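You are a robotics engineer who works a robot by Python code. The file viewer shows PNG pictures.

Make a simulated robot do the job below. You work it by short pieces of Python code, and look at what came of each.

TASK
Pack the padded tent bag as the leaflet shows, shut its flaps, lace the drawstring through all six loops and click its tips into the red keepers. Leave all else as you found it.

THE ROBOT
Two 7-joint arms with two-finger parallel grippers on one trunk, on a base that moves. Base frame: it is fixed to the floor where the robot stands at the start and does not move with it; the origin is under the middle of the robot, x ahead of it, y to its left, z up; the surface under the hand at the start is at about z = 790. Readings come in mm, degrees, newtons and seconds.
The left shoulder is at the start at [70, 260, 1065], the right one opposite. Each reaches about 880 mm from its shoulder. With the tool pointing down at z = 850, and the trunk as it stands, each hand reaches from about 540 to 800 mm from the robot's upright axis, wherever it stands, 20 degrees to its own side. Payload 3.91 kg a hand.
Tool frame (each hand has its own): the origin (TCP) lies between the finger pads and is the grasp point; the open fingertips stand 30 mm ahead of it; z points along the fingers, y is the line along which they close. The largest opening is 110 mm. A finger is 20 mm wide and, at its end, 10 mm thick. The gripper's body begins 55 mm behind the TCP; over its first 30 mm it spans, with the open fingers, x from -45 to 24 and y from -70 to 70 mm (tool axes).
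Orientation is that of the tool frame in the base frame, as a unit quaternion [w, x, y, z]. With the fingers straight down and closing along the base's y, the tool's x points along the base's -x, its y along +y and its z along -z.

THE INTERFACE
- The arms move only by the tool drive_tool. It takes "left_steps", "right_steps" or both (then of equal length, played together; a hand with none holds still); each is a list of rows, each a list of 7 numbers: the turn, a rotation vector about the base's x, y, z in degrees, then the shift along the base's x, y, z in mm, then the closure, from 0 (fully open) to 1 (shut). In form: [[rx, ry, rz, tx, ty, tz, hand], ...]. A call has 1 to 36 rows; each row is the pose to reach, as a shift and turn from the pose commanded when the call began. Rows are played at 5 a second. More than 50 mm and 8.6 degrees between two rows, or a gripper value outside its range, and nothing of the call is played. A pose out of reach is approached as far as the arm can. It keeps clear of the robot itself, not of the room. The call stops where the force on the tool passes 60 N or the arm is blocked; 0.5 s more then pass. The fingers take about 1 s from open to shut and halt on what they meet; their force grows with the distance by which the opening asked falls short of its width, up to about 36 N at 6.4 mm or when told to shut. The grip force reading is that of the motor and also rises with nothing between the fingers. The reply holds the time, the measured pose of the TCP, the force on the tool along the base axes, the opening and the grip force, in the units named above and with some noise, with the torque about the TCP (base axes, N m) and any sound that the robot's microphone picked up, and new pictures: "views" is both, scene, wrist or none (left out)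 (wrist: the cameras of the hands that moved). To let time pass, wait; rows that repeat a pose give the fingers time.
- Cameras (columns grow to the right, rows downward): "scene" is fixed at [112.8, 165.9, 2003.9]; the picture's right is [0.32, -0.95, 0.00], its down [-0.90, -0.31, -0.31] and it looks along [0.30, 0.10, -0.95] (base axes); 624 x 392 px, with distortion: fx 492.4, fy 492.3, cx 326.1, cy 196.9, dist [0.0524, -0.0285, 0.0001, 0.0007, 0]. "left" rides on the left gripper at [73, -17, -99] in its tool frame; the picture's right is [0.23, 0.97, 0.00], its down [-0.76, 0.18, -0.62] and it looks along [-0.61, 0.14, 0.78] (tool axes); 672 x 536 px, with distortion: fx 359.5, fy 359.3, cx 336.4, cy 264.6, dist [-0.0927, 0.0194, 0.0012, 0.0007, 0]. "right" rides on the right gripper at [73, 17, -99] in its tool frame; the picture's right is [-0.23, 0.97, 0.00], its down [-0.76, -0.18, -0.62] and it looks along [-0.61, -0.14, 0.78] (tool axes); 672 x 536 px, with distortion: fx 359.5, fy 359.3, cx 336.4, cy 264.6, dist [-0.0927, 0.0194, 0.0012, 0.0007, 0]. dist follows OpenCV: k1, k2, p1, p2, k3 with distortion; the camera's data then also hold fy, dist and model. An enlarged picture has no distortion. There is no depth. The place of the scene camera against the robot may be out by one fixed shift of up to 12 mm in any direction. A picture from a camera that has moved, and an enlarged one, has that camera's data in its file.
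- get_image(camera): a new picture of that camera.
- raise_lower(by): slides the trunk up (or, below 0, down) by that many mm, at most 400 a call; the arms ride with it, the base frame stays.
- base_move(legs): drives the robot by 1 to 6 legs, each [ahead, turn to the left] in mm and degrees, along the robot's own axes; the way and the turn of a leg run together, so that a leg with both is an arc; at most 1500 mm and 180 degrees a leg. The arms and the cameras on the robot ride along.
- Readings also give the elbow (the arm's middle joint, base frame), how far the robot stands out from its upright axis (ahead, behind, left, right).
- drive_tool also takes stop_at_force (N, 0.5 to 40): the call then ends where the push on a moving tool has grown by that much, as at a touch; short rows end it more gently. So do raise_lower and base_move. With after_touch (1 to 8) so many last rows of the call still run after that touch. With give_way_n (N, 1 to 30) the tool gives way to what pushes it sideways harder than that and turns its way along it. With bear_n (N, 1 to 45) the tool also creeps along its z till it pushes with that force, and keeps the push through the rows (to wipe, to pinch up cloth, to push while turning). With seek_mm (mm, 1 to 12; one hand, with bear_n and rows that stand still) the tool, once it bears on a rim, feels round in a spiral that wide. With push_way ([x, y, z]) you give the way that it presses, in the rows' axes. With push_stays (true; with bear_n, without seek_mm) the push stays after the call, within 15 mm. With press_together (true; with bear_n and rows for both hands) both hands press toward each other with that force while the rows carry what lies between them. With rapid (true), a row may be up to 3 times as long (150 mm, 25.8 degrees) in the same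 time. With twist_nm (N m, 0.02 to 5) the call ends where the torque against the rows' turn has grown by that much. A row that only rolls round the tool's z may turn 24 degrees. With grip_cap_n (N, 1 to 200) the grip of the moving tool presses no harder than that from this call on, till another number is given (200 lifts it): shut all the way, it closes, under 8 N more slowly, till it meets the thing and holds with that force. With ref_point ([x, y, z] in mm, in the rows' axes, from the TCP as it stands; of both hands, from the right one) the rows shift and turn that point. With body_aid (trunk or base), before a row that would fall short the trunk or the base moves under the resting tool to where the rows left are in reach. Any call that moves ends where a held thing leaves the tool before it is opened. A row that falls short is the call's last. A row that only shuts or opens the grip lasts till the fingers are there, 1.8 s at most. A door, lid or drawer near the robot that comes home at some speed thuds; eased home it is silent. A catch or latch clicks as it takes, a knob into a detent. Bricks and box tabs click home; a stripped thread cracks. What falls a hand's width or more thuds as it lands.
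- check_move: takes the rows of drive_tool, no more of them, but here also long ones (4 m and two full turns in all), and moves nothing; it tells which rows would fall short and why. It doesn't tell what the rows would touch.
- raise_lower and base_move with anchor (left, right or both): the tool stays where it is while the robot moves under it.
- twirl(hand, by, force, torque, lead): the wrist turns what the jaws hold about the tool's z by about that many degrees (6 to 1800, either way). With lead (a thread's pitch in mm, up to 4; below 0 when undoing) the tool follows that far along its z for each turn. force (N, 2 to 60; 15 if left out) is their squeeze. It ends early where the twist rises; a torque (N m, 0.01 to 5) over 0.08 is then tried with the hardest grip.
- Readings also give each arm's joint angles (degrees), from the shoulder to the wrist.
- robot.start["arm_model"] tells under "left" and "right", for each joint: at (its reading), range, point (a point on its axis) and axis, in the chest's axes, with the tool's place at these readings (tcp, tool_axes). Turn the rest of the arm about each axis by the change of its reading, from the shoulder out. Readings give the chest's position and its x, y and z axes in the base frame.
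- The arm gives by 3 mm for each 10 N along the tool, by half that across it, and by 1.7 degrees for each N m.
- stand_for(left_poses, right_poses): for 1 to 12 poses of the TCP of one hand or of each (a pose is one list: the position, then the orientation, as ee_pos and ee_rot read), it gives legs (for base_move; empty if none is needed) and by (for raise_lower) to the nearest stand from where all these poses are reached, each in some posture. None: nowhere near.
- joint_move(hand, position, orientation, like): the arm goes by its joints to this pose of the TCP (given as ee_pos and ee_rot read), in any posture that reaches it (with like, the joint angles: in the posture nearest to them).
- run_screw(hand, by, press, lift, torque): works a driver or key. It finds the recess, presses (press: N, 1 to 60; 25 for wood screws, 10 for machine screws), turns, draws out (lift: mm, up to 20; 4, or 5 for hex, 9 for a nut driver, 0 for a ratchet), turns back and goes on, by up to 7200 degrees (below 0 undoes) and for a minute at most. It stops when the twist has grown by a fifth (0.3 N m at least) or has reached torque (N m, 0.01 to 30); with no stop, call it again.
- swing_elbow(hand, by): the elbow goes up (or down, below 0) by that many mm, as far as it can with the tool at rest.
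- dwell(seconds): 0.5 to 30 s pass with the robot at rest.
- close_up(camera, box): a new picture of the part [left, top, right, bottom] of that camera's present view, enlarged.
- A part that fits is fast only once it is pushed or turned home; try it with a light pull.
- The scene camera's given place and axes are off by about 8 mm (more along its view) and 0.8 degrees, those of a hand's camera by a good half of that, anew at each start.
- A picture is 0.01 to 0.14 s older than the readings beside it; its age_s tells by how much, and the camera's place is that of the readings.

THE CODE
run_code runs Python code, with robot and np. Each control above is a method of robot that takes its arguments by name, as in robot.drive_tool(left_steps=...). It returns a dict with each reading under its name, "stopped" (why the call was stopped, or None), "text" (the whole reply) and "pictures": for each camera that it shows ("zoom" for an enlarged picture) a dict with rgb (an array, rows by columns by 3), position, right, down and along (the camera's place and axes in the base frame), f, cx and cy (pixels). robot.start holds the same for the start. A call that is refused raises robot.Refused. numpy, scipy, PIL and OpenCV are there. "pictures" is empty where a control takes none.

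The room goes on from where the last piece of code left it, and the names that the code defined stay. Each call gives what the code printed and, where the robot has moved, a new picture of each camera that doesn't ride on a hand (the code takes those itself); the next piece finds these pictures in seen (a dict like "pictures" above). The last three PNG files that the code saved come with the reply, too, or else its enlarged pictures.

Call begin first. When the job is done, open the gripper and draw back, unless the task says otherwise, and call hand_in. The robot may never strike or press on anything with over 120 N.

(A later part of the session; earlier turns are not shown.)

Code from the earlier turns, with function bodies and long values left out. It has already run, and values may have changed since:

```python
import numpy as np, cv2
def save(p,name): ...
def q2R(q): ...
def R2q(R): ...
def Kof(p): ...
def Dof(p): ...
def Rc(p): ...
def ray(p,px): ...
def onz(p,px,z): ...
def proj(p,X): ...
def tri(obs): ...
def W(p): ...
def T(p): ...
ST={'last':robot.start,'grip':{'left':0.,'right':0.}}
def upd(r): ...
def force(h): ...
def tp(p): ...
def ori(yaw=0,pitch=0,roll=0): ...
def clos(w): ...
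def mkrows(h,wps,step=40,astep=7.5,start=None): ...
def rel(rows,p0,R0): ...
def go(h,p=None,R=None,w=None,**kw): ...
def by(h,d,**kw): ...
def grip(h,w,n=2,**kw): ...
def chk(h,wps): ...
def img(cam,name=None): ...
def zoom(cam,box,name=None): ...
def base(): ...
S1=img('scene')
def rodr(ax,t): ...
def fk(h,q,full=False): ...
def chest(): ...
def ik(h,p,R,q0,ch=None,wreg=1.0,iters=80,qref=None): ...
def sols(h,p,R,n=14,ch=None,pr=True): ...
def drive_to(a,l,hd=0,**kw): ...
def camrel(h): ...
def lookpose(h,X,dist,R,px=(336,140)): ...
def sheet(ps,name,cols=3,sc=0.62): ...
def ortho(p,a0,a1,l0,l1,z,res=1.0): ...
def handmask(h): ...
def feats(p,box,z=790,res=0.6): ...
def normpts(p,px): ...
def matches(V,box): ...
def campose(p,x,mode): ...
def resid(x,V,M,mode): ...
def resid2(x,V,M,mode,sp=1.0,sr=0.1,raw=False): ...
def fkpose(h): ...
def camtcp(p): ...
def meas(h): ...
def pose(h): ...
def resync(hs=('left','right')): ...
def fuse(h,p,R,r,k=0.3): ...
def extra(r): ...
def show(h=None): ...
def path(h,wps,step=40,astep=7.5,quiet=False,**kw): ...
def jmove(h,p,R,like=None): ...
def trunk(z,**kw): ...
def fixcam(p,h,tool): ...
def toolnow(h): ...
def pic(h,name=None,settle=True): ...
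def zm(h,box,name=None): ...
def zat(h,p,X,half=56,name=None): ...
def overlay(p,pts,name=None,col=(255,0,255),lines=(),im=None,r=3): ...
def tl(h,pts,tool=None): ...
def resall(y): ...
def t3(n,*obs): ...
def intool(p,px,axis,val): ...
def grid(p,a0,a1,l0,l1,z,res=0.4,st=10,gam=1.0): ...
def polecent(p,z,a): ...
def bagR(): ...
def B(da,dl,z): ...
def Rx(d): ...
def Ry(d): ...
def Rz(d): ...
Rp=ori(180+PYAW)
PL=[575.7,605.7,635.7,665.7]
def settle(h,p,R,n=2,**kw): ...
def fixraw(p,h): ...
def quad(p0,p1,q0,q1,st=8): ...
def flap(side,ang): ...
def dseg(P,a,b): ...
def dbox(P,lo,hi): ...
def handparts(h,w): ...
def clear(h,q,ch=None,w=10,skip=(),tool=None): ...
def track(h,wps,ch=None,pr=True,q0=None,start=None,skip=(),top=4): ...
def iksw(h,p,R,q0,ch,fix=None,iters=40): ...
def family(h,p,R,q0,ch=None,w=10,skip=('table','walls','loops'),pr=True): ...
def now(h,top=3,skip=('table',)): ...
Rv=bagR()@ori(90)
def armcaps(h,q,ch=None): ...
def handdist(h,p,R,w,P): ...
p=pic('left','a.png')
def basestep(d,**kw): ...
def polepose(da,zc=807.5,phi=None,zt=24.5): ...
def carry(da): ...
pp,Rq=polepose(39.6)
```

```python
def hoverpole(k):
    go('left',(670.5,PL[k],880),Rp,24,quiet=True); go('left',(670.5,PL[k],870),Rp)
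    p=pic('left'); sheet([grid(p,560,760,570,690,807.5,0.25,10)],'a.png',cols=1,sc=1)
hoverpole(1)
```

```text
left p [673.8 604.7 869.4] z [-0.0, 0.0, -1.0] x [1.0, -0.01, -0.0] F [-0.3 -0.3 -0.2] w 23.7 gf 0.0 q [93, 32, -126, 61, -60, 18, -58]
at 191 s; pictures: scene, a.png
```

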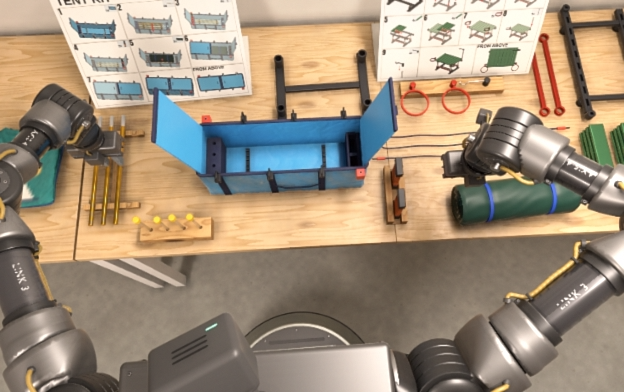

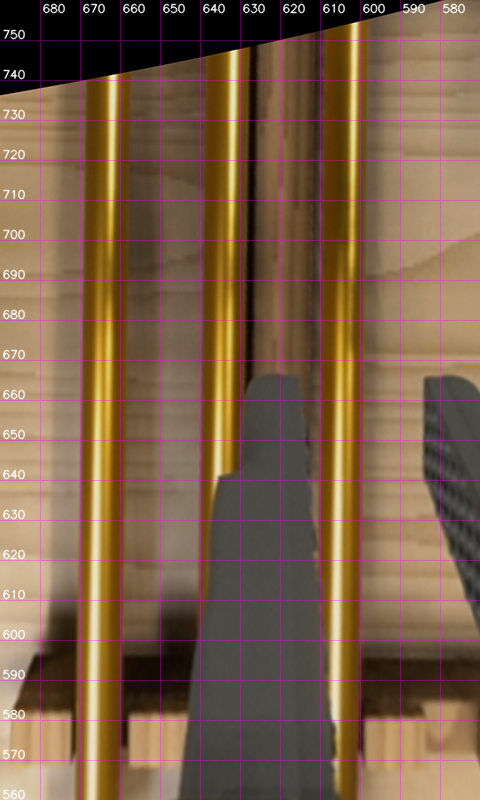

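```python
def basestep(d,**kw):
    r=upd(robot.base_move(legs=[[float(d),0]],**kw)); extra(r); upd(robot.dwell(seconds=1.5)); resync(); base(); return r
PL=[575,604.8,634.8,664.8]
def pickpole(k):
    settle('left',(670.5,PL[k],850),Rp)
    r=go('left',(670.5,PL[k],832),Rp,stop_at_force=6)
    assert not r['stopped']
    r=grip('left',0,n=5); assert 8<r['left_width']<12
    by('left',(0,0,15),stop_at_force=10,quiet=True); by('left',(0,0,70),quiet=True)
def overslot(da):
    pp,Rq=polepose(da)
    path('left',carry(da),quiet=True)
    go('left',pp+[0,0,80],Rq,quiet=True); go('left',pp+[0,0,68],Rq,quiet=True); go('left',pp+[0,0,60],Rq); now('left',5)
    p=pic('left','a.png'); z=zat('left',p,B(0,101,803),half=125)
    sheet([grid(z,580,720,255,305,807.5,0.2,10,0.6)],'b.png',cols=1,sc=1)
pickpole(1); overslot(39.6)
```

```text
left p [669.9 604.8 850.1] z [-0.0, -0.01, -1.0] x [1.0, -0.01, -0.0] F [-0.5  0.2  0.2] w 23.7 gf 0.0 q [91, 32, -126, 60, -58, 18, -57]
left p [669.9 605.5 831.3] z [-0.0, 0.0, -1.0] x [1.0, -0.02, -0.0] F [-0.3  0.   0.3] w 23.7 gf 0.0 q [89, 31, -126, 58, -57, 18, -58]
left w 9.6 gf 35.7 F [-0.4 -0.1  0.7]
left p [680.7 179.4 889.6] z [0.37, -0.01, -0.93] x [-0.01, -1.0, 0.0] F [ 0.6 -0.4  0.9] w 9.6 gf 36.3 q [93, -10, -121, 65, -57, -6, -102]
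  clear [(7, 'walls', 'tip-'), (11, 'loops', 'body'), (12, 'walls', 'fin-'), (17, 'walls', 'body'), (25, 'walls', 'tip+')]
at 207 s; pictures: scene, a.png, b.png
```

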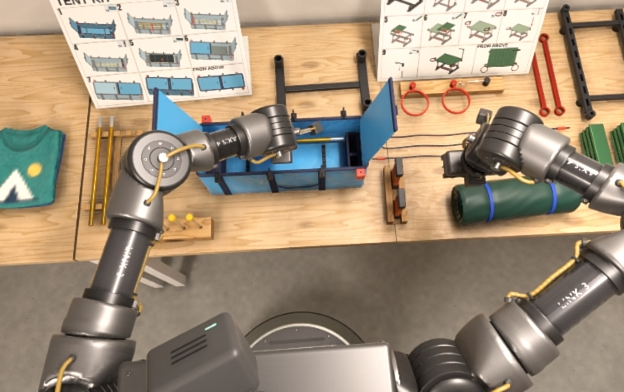

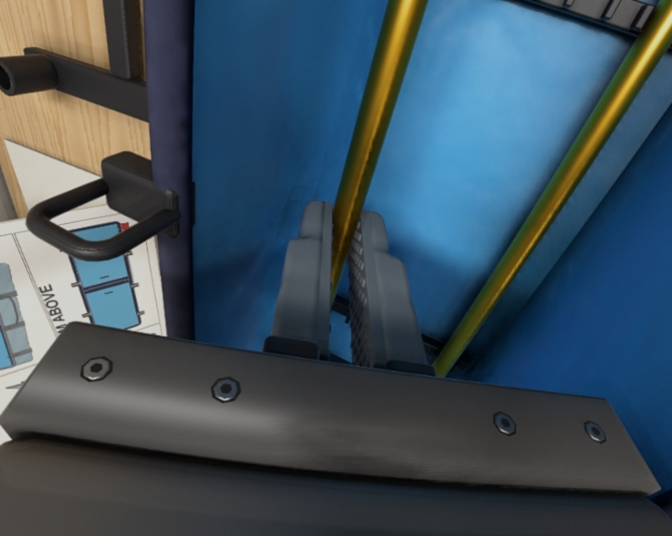

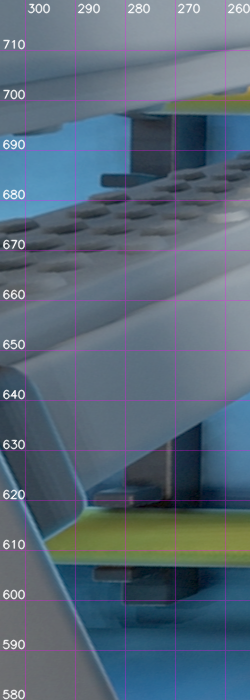

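```python
def seatpole(da):
    pp,Rq=polepose(da)
    r=go('left',pp+[0,0,20],Rq,step=8,stop_at_force=4,quiet=True); now('left',4)
    assert not r['stopped']
    go('left',pp+[0,0,-1],Rq,step=3,stop_at_force=5)
    for i in range(4):
        r=upd(robot.dwell(seconds=0.5)); print(force('left'),r['left_moment'],tl('left',[(0,0,24.5)],meas('left')))
        if force('left')[2]>4.5: break
        r=by('left',(0,0,-1.5),stop_at_force=8,quiet=True)
def leavepole(da,w=18):
    pp,Rq=polepose(da)
    by('left',(0,0,1.5),quiet=True); grip('left',w,n=3); resync(['left'])
    r=go('left',pp+[0,0,30],Rq,step=6,stop_at_force=5,quiet=True); assert not r['stopped']
    path('left',[(pp+[0,0,130],Rq),(B(-40,0,1080),Rv)],step=25)
    p=pic('left','a.png')
seatpole(39.6)
```

```text
>> stopped in row 5 (left hand): the force on the tool changed by as much as was asked; the commanded pose now lies on the row's line, as far along as the tool got
STOPPED stopped in row 5 (left hand): the force on the tool changed by as much as was asked; the commanded pose now lies on the row's line, as far along as the tool got
  clear [(6, 'loops', 'body'), (6, 'walls', 'tip-'), (6, 'walls', 'body'), (11, 'walls', 'fin-')]
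Traceback (most recent call last):
  File "code56", line 17, in <module>
    seatpole(39.6)
    ~~~~~~~~^^^^^^
  File "code56", line 5, in seatpole
    assert not r['stopped']
           ^^^^^^^^^^^^^^^^
AssertionError
at 209 s; pictures: scene
```

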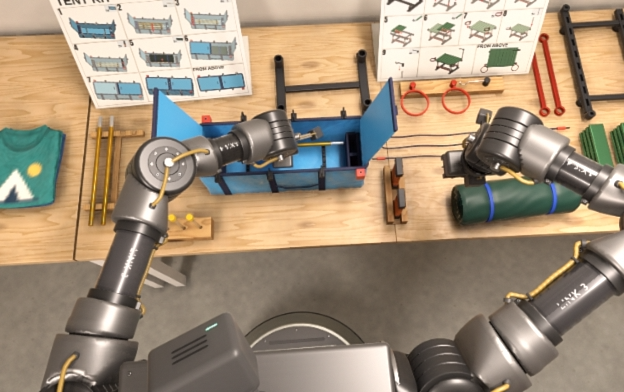

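```python
show('left'); print(ST['last']['left_moment'], polepose(39.6)[0]); r=upd(robot.dwell(seconds=1)); show('left'); print(T(r['left_moment'])*100)
p=pic('left','a.png'); zoom('scene',[220,90,360,200],'b.png');
```

```text
left p [682.1 178.9 863.9] z [0.38, -0.01, -0.93] x [-0.02, -1.0, 0.0] F [-0.1  0.6 -0.7] w 9.6 gf 35.8 q [89, -10, -121, 62, -56, -8, -104]
[-0.02, -0.09, 0.02] [681.  179.5 830.2]
left p [681.2 179.9 862.8] z [0.38, -0.01, -0.93] x [-0.02, -1.0, 0.0] F [-0.5  1.1  0.5] w 9.6 gf 35.3 q [89, -10, -121, 63, -56, -8, -104]
[-1.3 -0.5  0. ]
at 210 s; pictures: scene, a.png, b.png
```

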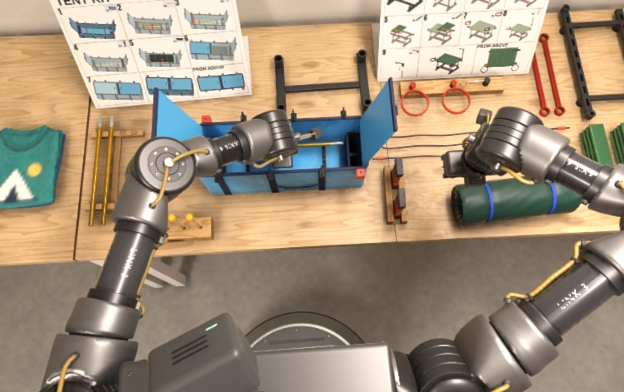

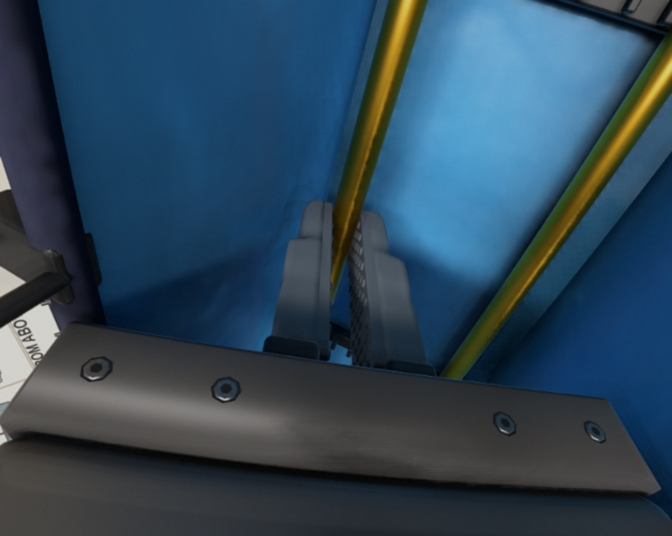

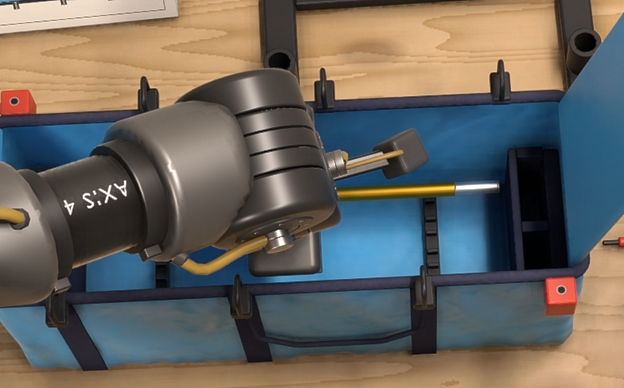

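```python
def ft(h,t=0.6):
    r=upd(robot.dwell(seconds=t)); return force(h),T(r[h+'_moment'])
resync(['left'])
for i in range(6):
    r=by('left',(0,0,-2),stop_at_force=6,quiet=True); F,M=ft('left'); print(meas('left')[0],F,(M*100).round())
    if np.linalg.norm(F)>4: break
```

```text
[681.7 179.6 862.5] [0.1 0.3 4.9] [-10. -11.   0.]
at 212 s; pictures: scene
```

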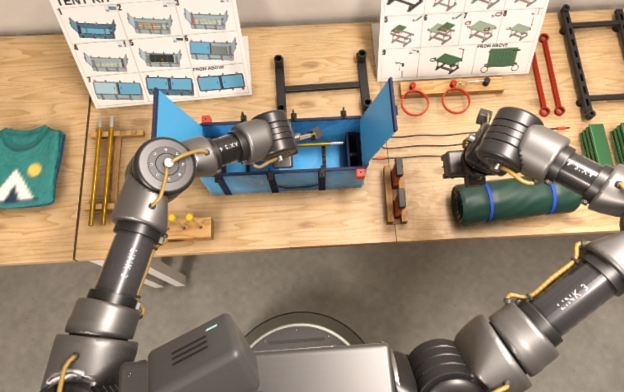

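```python
pp,Rq=polepose(39.6)
by('left',(0,0,4),quiet=True); resync(['left'])
off=np.array([-2.2,1.0,0])
go('left',pp+off+[0,0,37],Rq)
for dz in (32,28,24,20,16,12):
    r=go('left',pp+off+[0,0,dz],Rq,stop_at_force=5,quiet=True); F,M=ft('left'); print(meas('left')[0],F,(M*100).round())
    if np.linalg.norm(F)>3 or r['stopped']: break
```

```text
left p [678.6 181.1 867.5] z [0.38, -0.01, -0.92] x [-0.01, -1.0, 0.0] F [ 0.1 -0.  -0.8] w 9.6 gf 35.8 q [90, -9, -121, 65, -56, -9, -103]
[678.5 180.7 862.2] [0.9 0.6 0.1] [ 2. 13.  0.]
[679.  180.6 857.6] [ 2.4  0.3 -0.1] [ 3. 19.  1.]
[677.3 180.4 854.5] [ 2.  -0.6  2. ] [ 8. 35. -5.]
[677.9 180.8 850.4] [0.7 1.3 0.1] [ 0.  5. -4.]
[679.3 180.  846.1] [0.3 0.2 0. ] [0. 0. 0.]
[678.1 180.6 842.8] [ 0.4 -0.7 -0.1] [-1.  0.  1.]
at 220 s; pictures: scene
```

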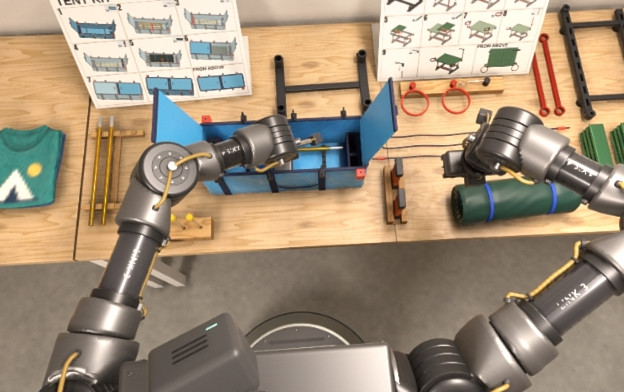

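```python
p=pic('left','a.png')
sheet([grid(p,590,720,70,300,807.5,0.2,10,0.6)],'b.png',cols=1,sc=1)
Z0=zoom('scene',[185,100,385,215],'c.png')
S2=img('scene'); 
def redblobs(p,box):
    im=p['rgb'].astype(float); m=(im[...,0]>150)&(im[...,1]<0.55*im[...,0])&(im[...,2]<0.55*im[...,0]); mm=np.zeros_like(m); mm[box[1]:box[3],box[0]:box[2]]=m[box[1]:box[3],box[0]:box[2]]
    y,x=np.nonzero(mm); return round(x.mean(),2),round(y.mean(),2),len(x)
for P in (S1,S2): print(redblobs(P,(350,165,372,184)),redblobs(P,(196,110,216,128)))
```

```text
(np.float64(360.04), np.float64(172.03), 72) (np.float64(205.87), np.float64(118.44), 54)
(np.float64(359.72), np.float64(173.05), 64) (np.float64(205.68), np.float64(118.88), 57)
at 221 s; pictures: scene, a.png, b.png, c.png
```

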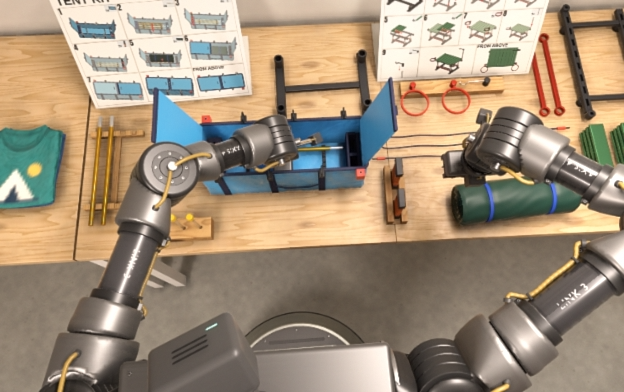

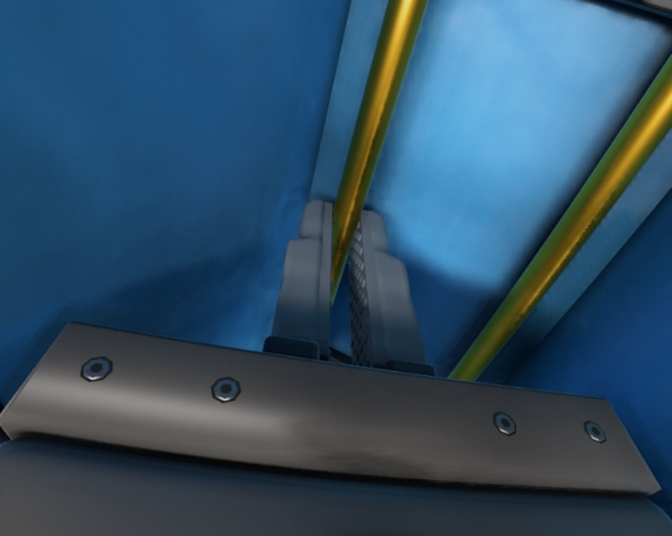

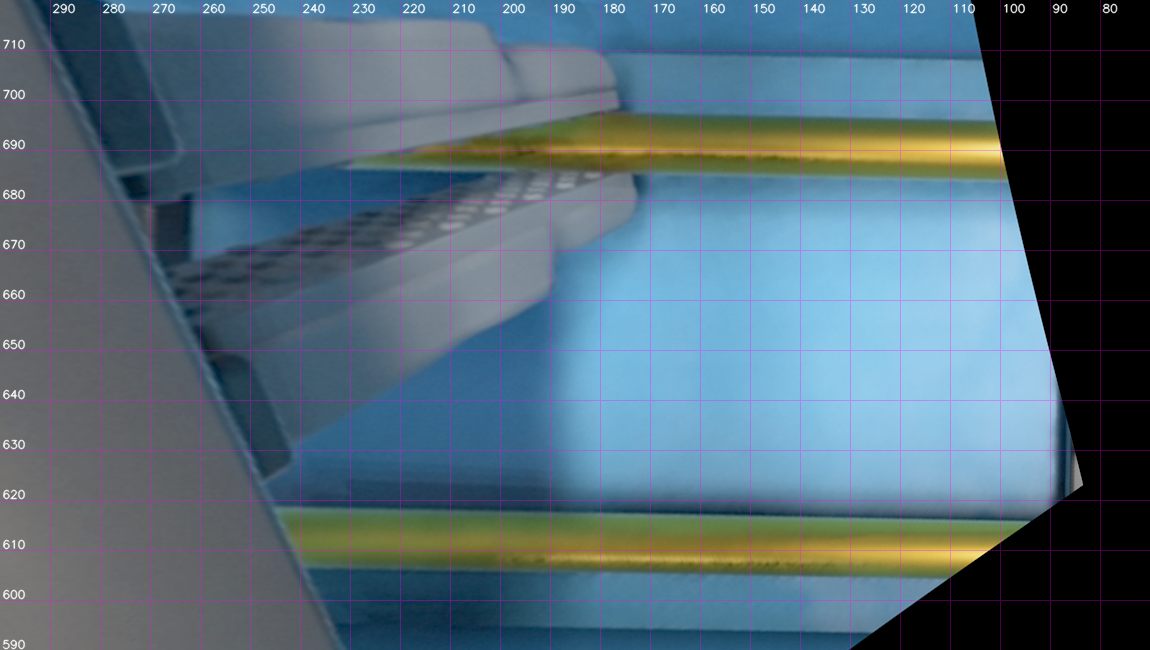

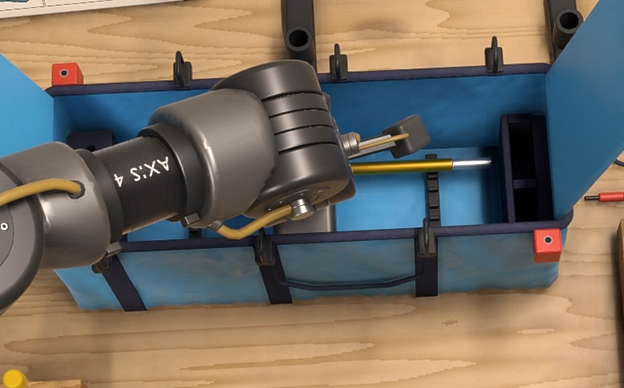

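```python
off=np.array([-0.8,0.5,0])
go('left',pp+off+[0,0,11],Rq,stop_at_force=5,quiet=True)
go('left',pp+off+[0,0,-1],Rq,step=3,stop_at_force=5)
for i in range(4):
    F,M=ft('left'); print(F,(M*100).round(),tl('left',[(0,0,24.5)],meas('left')))
    if F[2]>4.5: break
    r=by('left',(0,0,-1.5),stop_at_force=8,quiet=True)
```

```text
>> heard: snap | stopped in row 4 (left hand): the force on the tool changed by as much as was asked; the commanded pose now lies on the row's line, as far along as the tool got
STOPPED stopped in row 4 (left hand): the force on the tool changed by as much as was asked; the commanded pose now lies on the row's line, as far along as the tool got
left p [680.1 178.2 832.2] z [0.38, -0.01, -0.92] x [-0.01, -1.0, 0.0] F [0.4 0.2 1.2] w 9.6 gf 35.9 q [85, -10, -121, 59, -55, -11, -107]
[-1.1  0.5 -0.2] [-13.  -2. -12.] [[689.4 178.  809.5]]
[-0.9 -0.9  5.6] [14.  3. 14.] [[689.5 178.  809.5]]
at 225 s; pictures: scene
```

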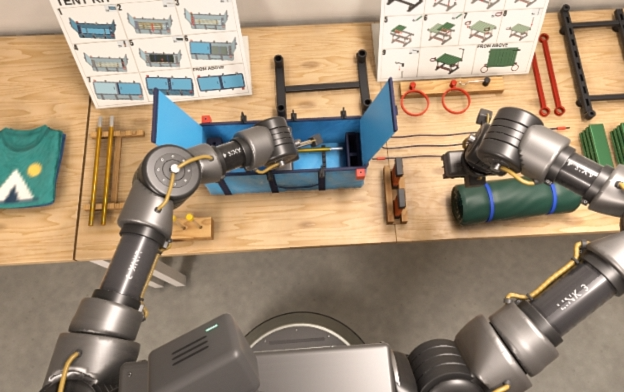

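```python
def bodypose(c,zc,phi,dl=0):
    R=bagR()@Ry(-phi)@ori(90); return B(c,dl,zc)+R[:,2]*80,R
by('left',(0,0,1.5),quiet=True); grip('left',18,n=3); resync(['left'])
r=path('left',[bodypose(-1,915,22),bodypose(-1,924,15),bodypose(-1,932,7),bodypose(-1,946,0),bodypose(-1,975,0)],step=4,astep=2.5,stop_at_force=4)
assert not r['stopped']
path('left',[(B(-10,0,990),Rv),(B(-40,0,1080),Rv)],step=25)
p=pic('left','a.png')
sheet([grid(p,570,730,60,360,807.5,0.25,10,0.7)],'b.png',cols=1,sc=1)
```

```text
left w 17.4 gf 0.1 F [-0.5 -0.1  0.2]
left p [650.1 179.4 895.8] z [-0.0, 0.0, -1.0] x [-0.02, -1.0, -0.0] F [ 0.4 -0.6 -0.3] w 17.4 gf 0.0 q [91, -15, -119, 46, -69, 20, -117]
left p [ 610.   179.8 1080.9] z [0.0, 0.0, -1.0] x [-0.02, -1.0, -0.0] F [-0.1  0.1 -0.5] w 17.4 gf 0.1 q [116, -9, -116, 70, -70, 34, -101]
at 234 s; pictures: scene, a.png, b.png
```

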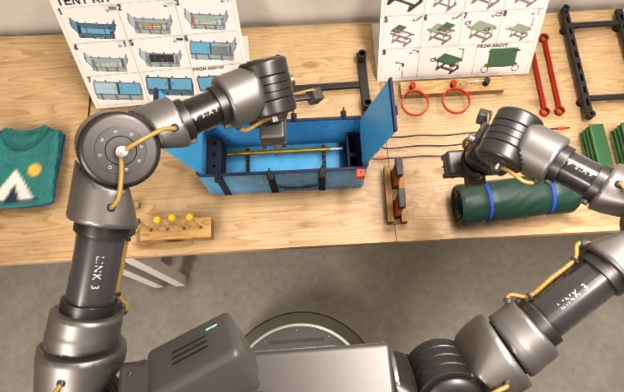

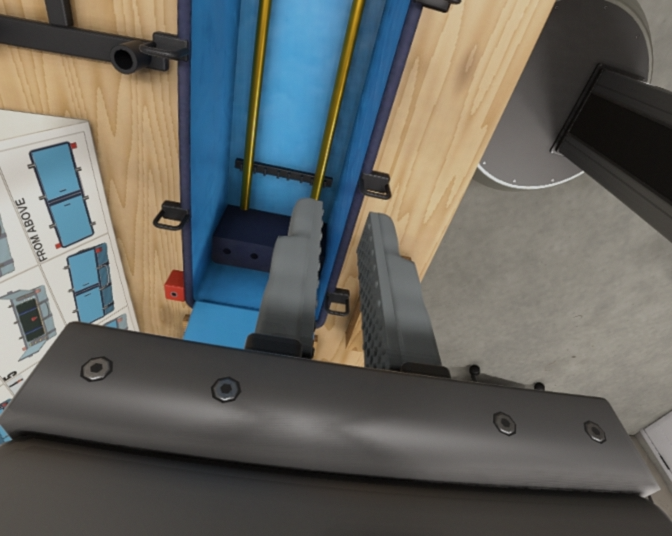

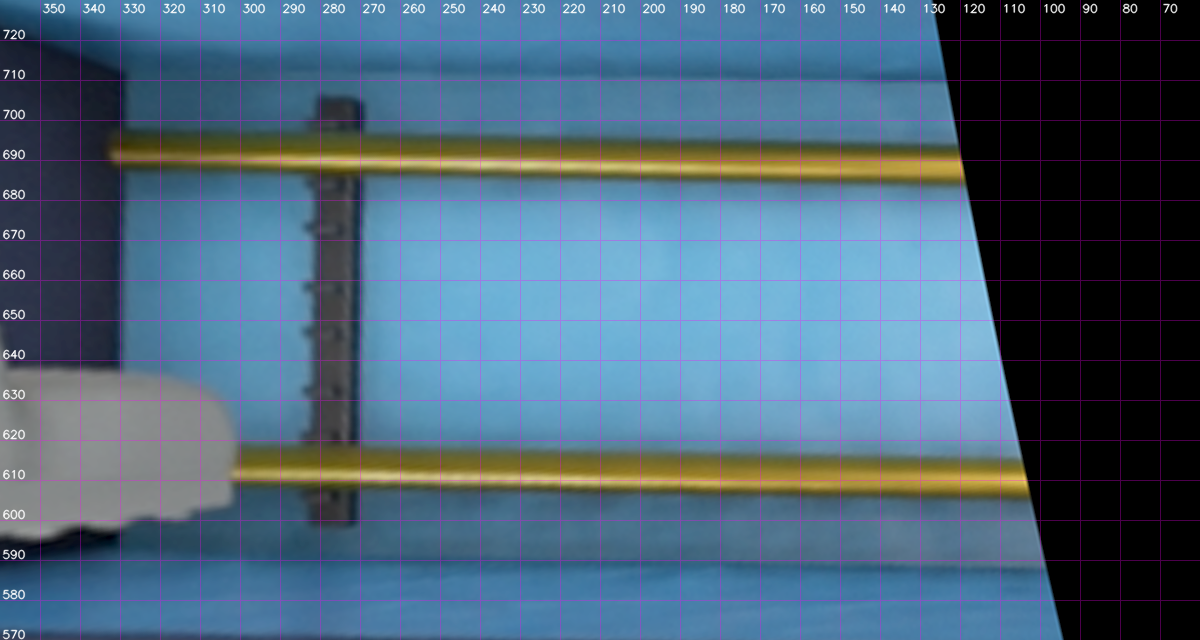

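```python
BC=np.array([650.4,180.,0])
back=[(B(-60,0,1185),Rv),((600,400,1185),ori(125)),((650,600,1185),Rp),((660,630,1000),Rp,24)]
pp,Rq=polepose(13.2)
track('left',back+[((670.5,PL[2],832),Rp,24),((670.5,PL[2],900),Rp,10)]+carry(13.2)+[(pp,Rq)],skip=('table',))
path('left',back,quiet=True)
hoverpole(2)
```

```text
track left err 0.0 margin 3 [82, -14, -113, 42, -66, 3, -121] elb [ 475.  344. 1172.] [(5, 'walls', 'body'), (8, 'loops', 'body'), (21, 'walls', 'neck'), (25, 'walls', 'cam')]
left p [671.2 633.5 870.2] z [-0.0, -0.0, -1.0] x [1.0, -0.02, -0.0] F [-0.1 -0.1  0.3] w 23.3 gf 0.1 q [92, 34, -126, 58, -61, 19, -62]
at 241 s; pictures: scene, a.png
```

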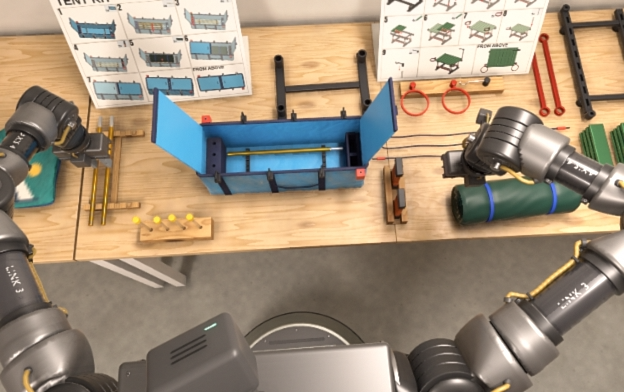

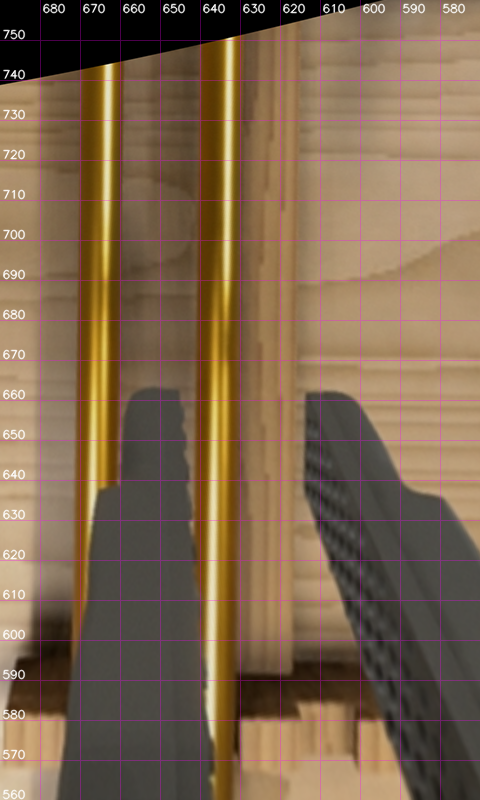

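```python
PL[2]=635.3; PL[3]=665.3
pickpole(2); overslot(13.2)
```

```text
left p [669.9 635.  850.1] z [0.0, -0.0, -1.0] x [1.0, -0.01, 0.0] F [ 0.1  0.5 -0.7] w 23.3 gf 0.0 q [90, 34, -125, 56, -59, 18, -62]
left p [669.6 634.3 831.4] z [0.01, 0.0, -1.0] x [1.0, -0.02, 0.01] F [-0.1 -0.6  0.5] w 23.3 gf 0.0 q [87, 32, -126, 54, -57, 18, -63]
left w 9.5 gf 35.6 F [ 0.2 -0.3 -0.4]
left p [661.7 180.6 891.4] z [0.13, 0.0, -0.99] x [-0.02, -1.0, -0.0] F [-0.4  0.7 -0.1] w 9.5 gf 36.3 q [94, -13, -124, 57, -59, 15, -106]
  clear [(7, 'loops', 'body'), (16, 'walls', 'body'), (31, 'walls', 'fin-'), (33, 'walls', 'tip-'), (39, 'loops', 'fin-')]
at 257 s; pictures: scene, a.png, b.png
```

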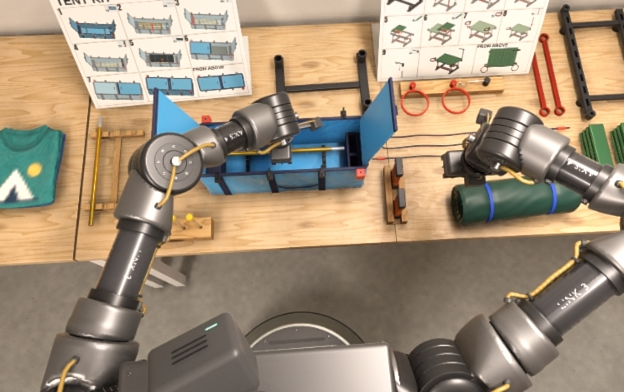

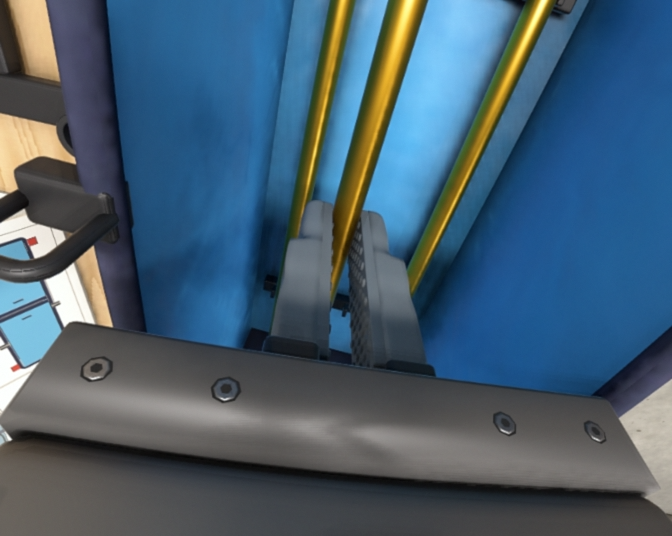

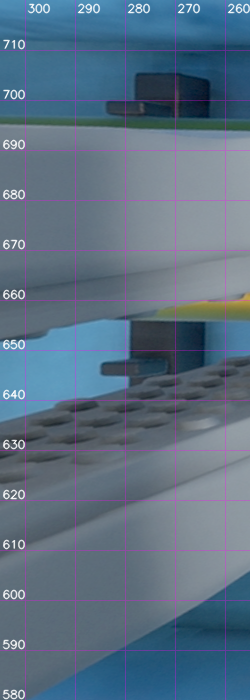

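```python
BC=np.array([650.1,180.,0])
seatpole(13.2)
```

```text
clear [(6, 'walls', 'body'), (9, 'loops', 'body'), (27, 'loops', 'neck'), (30, 'walls', 'neck')]
   >> heard: snap | stopped in row 8 (left hand): the force on the tool changed by as much as was asked; the commanded pose now lies on the row's line, as far along as the tool got
STOPPED stopped in row 8 (left hand): the force on the tool changed by as much as was asked; the commanded pose now lies on the row's line, as far along as the tool got
left p [659.  180.3 832.9] z [0.13, -0.0, -0.99] x [-0.02, -1.0, -0.0] F [-0.6  2.1  0.6] w 9.5 gf 35.8 q [84, -15, -122, 46, -60, 10, -114]
[0.3 2.6 0. ] [-0.18, -0.01, 0.0] [[662.1 180.2 808.6]]
[0.2 1.4 3.1] [0.15, 0.1, 0.05] [[662.3 180.1 808.6]]
[-1.2  0.4  4.2] [-0.13, -0.05, -0.01] [[662.2 180.1 808.6]]
[-1.   2.8  8.4] [-0.06, 0.04, 0.01] [[662.2 180.1 808.5]]
at 265 s; pictures: scene
```

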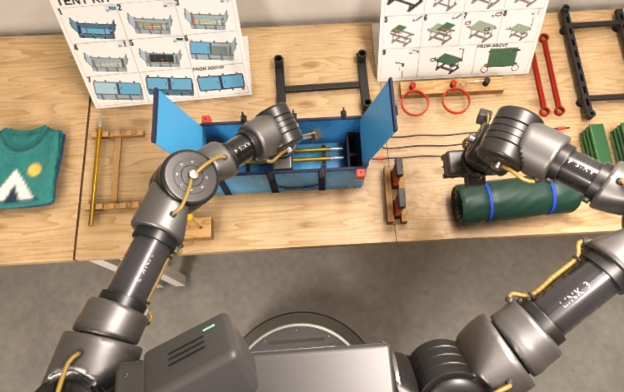

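```python
by('left',(0,0,1.5),quiet=True)
leavepole(13.2,w=16)
path('left',back[:3]+[((660,660,1000),Rp,24)],quiet=True)
basestep(37)
pp,Rq=polepose(-13.2)
track('left',[((670.5,PL[3],832),Rp,24),((670.5,PL[3],900),Rp,10)]+carry(-13.2)+[(pp,Rq)],skip=('table',))
hoverpole(3)
```

```text
left w 15.5 gf 0.0 F [-0.3 -0.3  0.9]
left p [ 611.   181.3 1079.4] z [0.0, -0.01, -1.0] x [-0.02, -1.0, 0.0] F [ 0.1 -0.  -0.1] w 15.5 gf 0.0 q [114, -8, -114, 71, -71, 31, -102]
base [ 89.2 203.3] 0.0 chest [  86.9  201.1 1243.9] [-754.0, 186.0] [709.0, 284.0, 555.0, 646.0]
track left err 0.0 margin 4 [83, -16, -122, 45, -67, 22, -116] elb [ 510.  334. 1186.] [(5, 'walls', 'body'), (8, 'loops', 'body'), (21, 'walls', 'cam'), (22, 'walls', 'neck')]
left p [669.  665.7 868.1] z [0.0, -0.0, -1.0] x [1.0, -0.01, 0.0] F [0.3 0.9 0. ] w 23.4 gf 0.0 q [93, 42, -125, 68, -60, 14, -62]
at 282 s; pictures: scene, a.png
```

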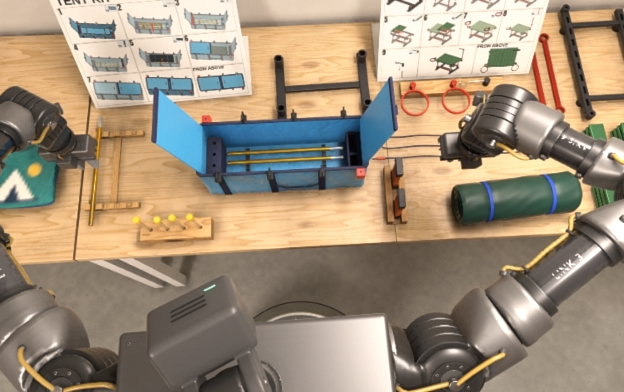

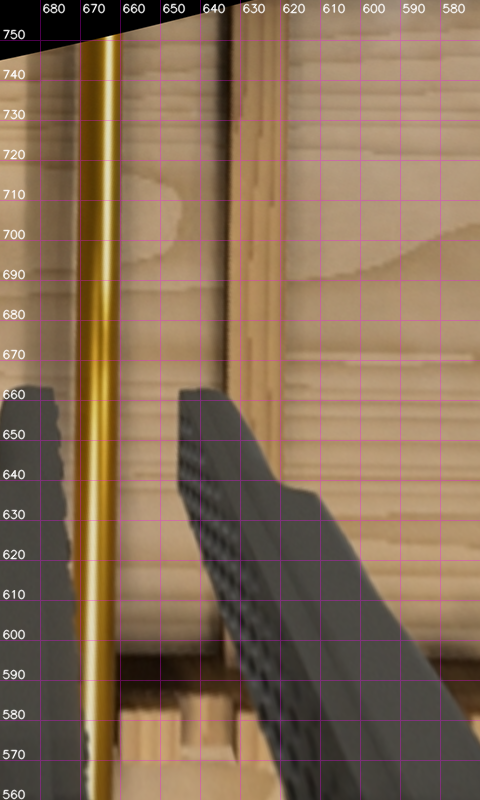

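```python
PL[3]=665.8
pickpole(3); overslot(-13.2)
p=pic('left'); sheet([grid(p,590,720,70,300,807.5,0.2,10,0.6)],'b.png',cols=1,sc=1)
```

```text
left p [670.3 666.3 849.8] z [0.0, -0.0, -1.0] x [1.0, -0.01, 0.0] F [0.5 0.3 1.1] w 23.4 gf 0.1 q [91, 41, -125, 66, -58, 14, -62]
left p [671.  665.9 833. ] z [0.0, -0.0, -1.0] x [1.0, -0.01, 0.0] F [ 1.3  0.1 -0.5] w 23.4 gf 0.1 q [88, 40, -125, 64, -56, 14, -63]
left w 9.4 gf 35.6 F [-0.4  0.2 -0.5]
left p [640.1 180.3 892.4] z [-0.12, 0.01, -0.99] x [-0.01, -1.0, -0.01] F [ 0.4 -0.2 -0.5] w 9.4 gf 36.3 q [96, -14, -128, 60, -60, 31, -103]
  clear [(9, 'loops', 'body'), (17, 'walls', 'body'), (32, 'walls', 'fin+'), (33, 'walls', 'tip+'), (40, 'loops', 'back')]
at 297 s; pictures: scene, a.png, b.png
```

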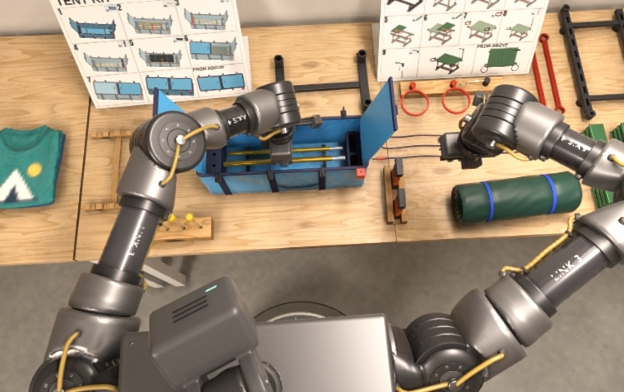

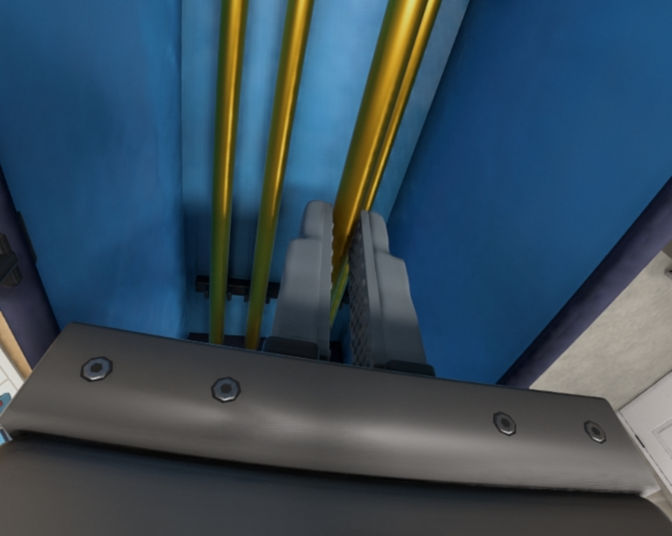

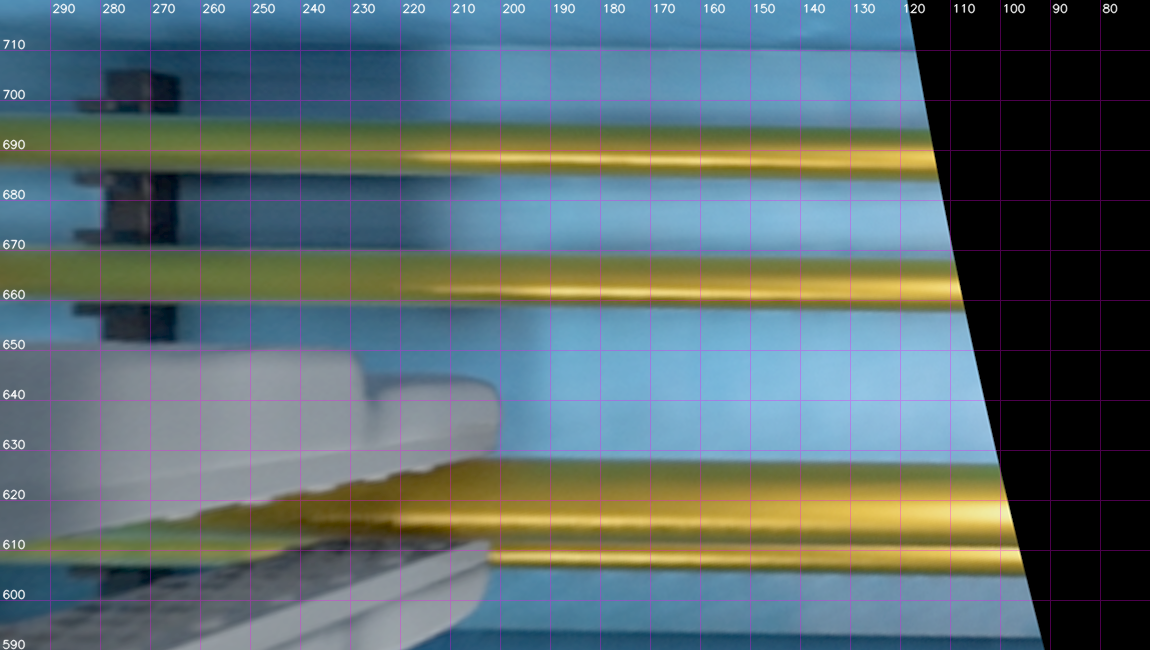

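```python
BC=np.array([650.4,180.,0])
seatpole(-13.2)
```

```text
clear [(6, 'walls', 'body'), (7, 'loops', 'body'), (24, 'walls', 'cam'), (27, 'loops', 'neck')]
   >> heard: snap | stopped in row 8 (left hand): the force on the tool changed by as much as was asked; the commanded pose now lies on the row's line, as far along as the tool got
STOPPED stopped in row 8 (left hand): the force on the tool changed by as much as was asked; the commanded pose now lies on the row's line, as far along as the tool got
left p [640.9 181.6 835.1] z [-0.13, -0.0, -0.99] x [-0.02, -1.0, 0.0] F [-0.1  1.4  1. ] w 9.4 gf 36.3 q [88, -16, -128, 51, -60, 28, -108]
[ 1.9  0.7 -1.7] [-0.19, -0.14, 0.07] [[637.3 181.7 810.8]]
[-0.6  2.2  3.7] [0.16, 0.14, 0.03] [[638.2 181.4 811.2]]
[-1.4 -0.6  4.6] [0.14, 0.03, 0.01] [[638.2 181.3 811.1]]
at 304 s; pictures: scene
```

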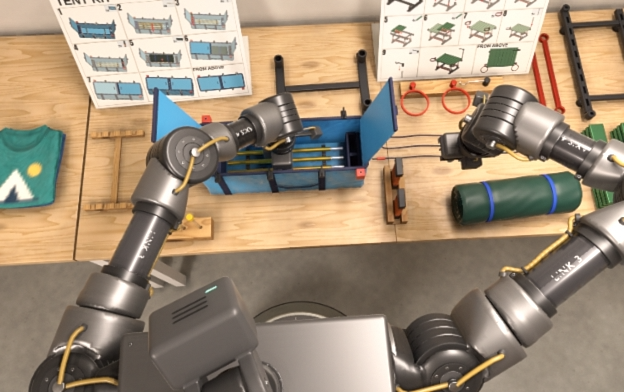

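```python
by('left',(0,0,-1.5),stop_at_force=8,quiet=True); F,M=ft('left'); print(F,M,tl('left',[(0,0,24.5)],meas('left')))
by('left',(0,0,2.5),quiet=True)
leavepole(-13.2,w=16)
R=ori(180,-20); go('left',(600,240,1100),R,110)
p=pic('left','a.png'); I1=p
sheet([grid(p,570,740,-30,390,807.5,0.35,20,0.7)],'b.png',cols=1,sc=1)
```

```text
[-1.3  1.7 10.5] [-0.1  0.1  0. ] [[638.3 181.3 811. ]]
   >> heard: pop
left w 15.5 gf 0.0 F [-1.  -0.1 -0.7]
left p [ 608.9  179.4 1079.8] z [-0.0, -0.0, -1.0] x [-0.02, -1.0, 0.0] F [ 0.1 -0.2 -0.2] w 15.5 gf 0.0 q [116, -6, -112, 82, -69, 30, -93]
left p [ 599.7  239.  1098.9] z [0.34, 0.0, -0.94] x [0.94, -0.0, 0.34] F [-0.6 -0.1 -0.7] w 110.0 gf 0.0 q [121, 4, -109, 108, -70, 5, 13]
at 315 s; pictures: scene, a.png, b.png
```

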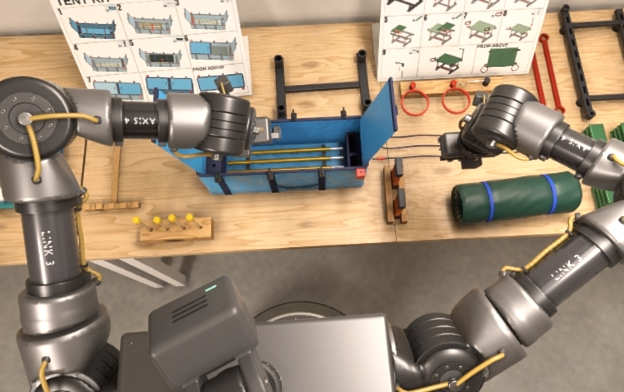

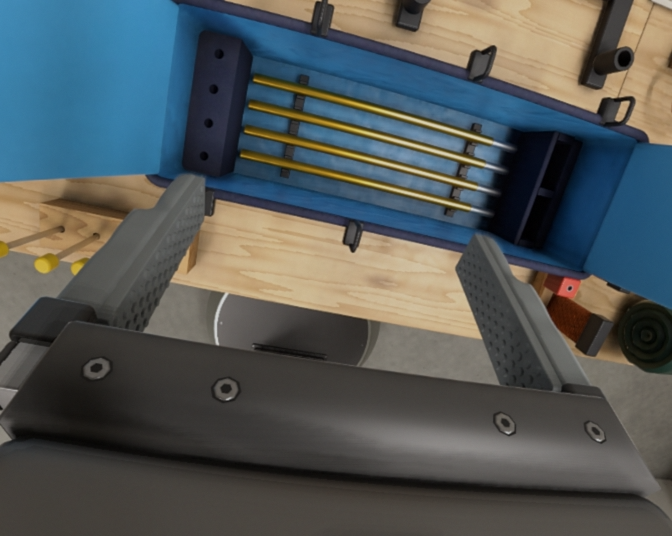

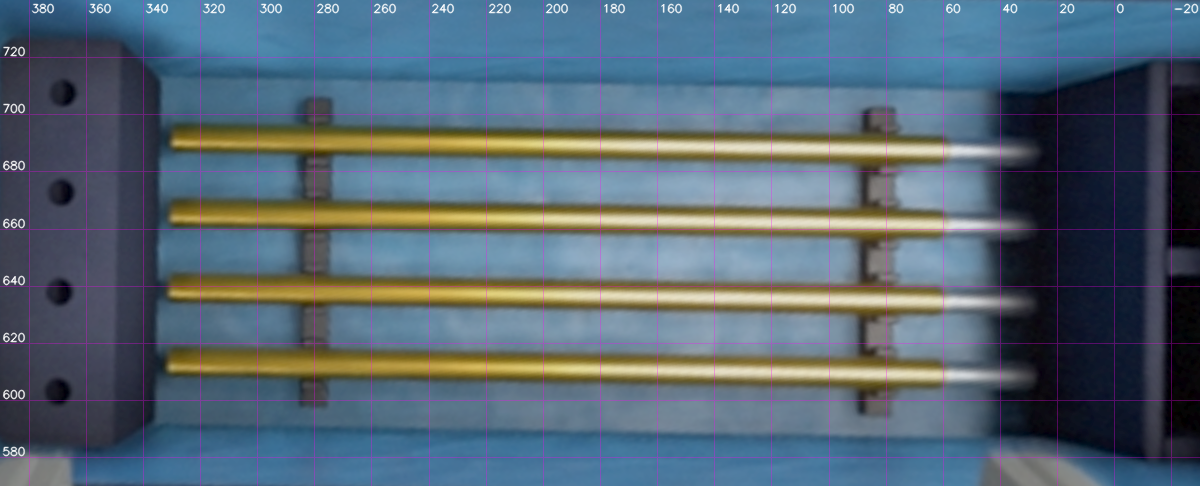

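```python
pp,Rq=polepose(-13.2)
path('left',[(B(-40,0,1080),Rv,0),(pp+[0,0,170],Rq),(pp+[0,0,80],Rq)],quiet=True)
go('left',pp+[0,0,65],Rq,quiet=True)
r=go('left',pp+[0,0,22],Rq,step=8,stop_at_force=4); assert not r['stopped']
r=go('left',pp+[0,0,5],Rq,step=2,stop_at_force=9)
F,M=ft('left'); print(F,M,tl('left',[(0,0,30)],meas('left')))
```

```text
left p [640.4 181.2 853.6] z [-0.13, 0.01, -0.99] x [-0.01, -1.0, -0.0] F [-1.  -0.4  0.4] w 0.2 gf 18.2 q [90, -15, -127, 54, -61, 28, -107]
   >> heard: snap | stopped in row 9 (left hand): the force on the tool changed by as much as was asked; the commanded pose now lies on the row's line, as far along as the tool got
STOPPED stopped in row 9 (left hand): the force on the tool changed by as much as was asked; the commanded pose now lies on the row's line, as far along as the tool got
left p [642.1 180.1 844.7] z [-0.13, 0.01, -0.99] x [-0.01, -1.0, -0.0] F [-0.4  0.1  0.3] w 0.2 gf 18.3 q [88, -15, -126, 51, -62, 27, -109]
[-0.4  0.9  0.6] [ 0. -0. -0.] [[638.2 179.4 814.2]]
at 325 s; pictures: scene
```

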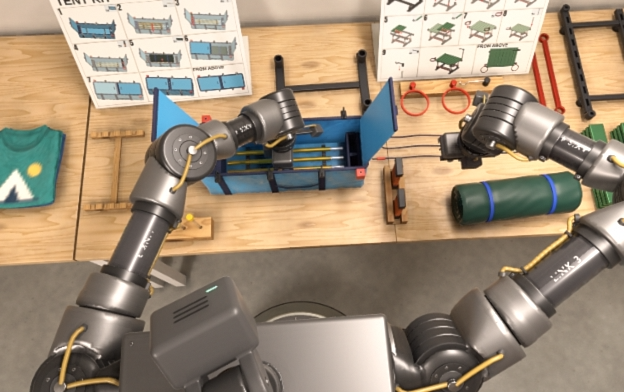

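```python
r=go('left',pp+[0,0,60],Rq,step=8,stop_at_force=5,quiet=True); assert not r['stopped']
path('left',[(pp+[0,0,130],Rq),(B(-40,0,1080),Rv),(B(-60,0,1185),Rv,110),((560,400,1185),ori(150))],quiet=True)
R=ori(180,-5); p=np.array([480,540,1030.]); track('left',[((500,520,1185),R),(p,R)])
```

```text
track left err 0.0 margin 6 [121, 55, -118, 138, -75, 5, -9] elb [ 372.  754. 1346.] [(59, 'flapL', 'tip-'), (77, 'flapL', 'fin-'), (79, 'flapL', 'tip+'), (94, 'flapL', 'fin+')]
at 332 s; pictures: scene
```

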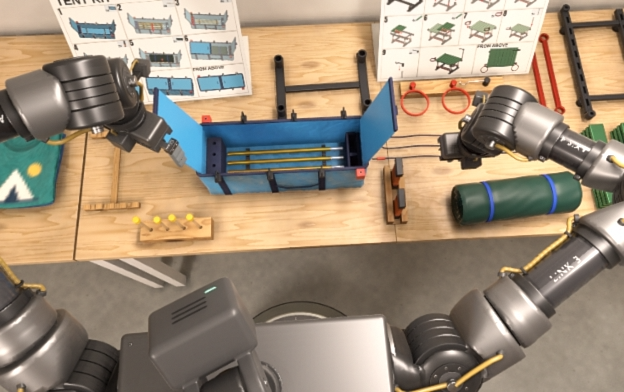

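```python
R=ori(180,-5); path('left',[((520,540,1185),R),((520,560,1030),R)])
K1=pic('left','a.png'); K1z=zat('left',K1,(510,470,860),half=150,name='b.png')
go('left',(480,420,1040),ori(180,0)); now('left')
K2=pic('left'); K2z=zat('left',K2,(510,470,860),half=150,name='c.png')
```

```text
left p [ 521.   559.6 1031. ] z [0.09, 0.0, -1.0] x [1.0, -0.0, 0.09] F [-0.2  1.  -0.3] w 109.5 gf 0.1 q [127, 52, -130, 128, -68, 7, -20]
left p [ 479.4  419.  1039.2] z [0.0, -0.0, -1.0] x [1.0, -0.0, 0.0] F [-0.5 -0.6 -0.1] w 109.5 gf 0.2 q [123, 31, -119, 136, -63, 12, 10]
  clear [(17, 'flapL', 'cam'), (56, 'flapL', 'stalk'), (81, 'flapL', 'neck')]
at 336 s; pictures: scene, a.png, b.png, c.png
```

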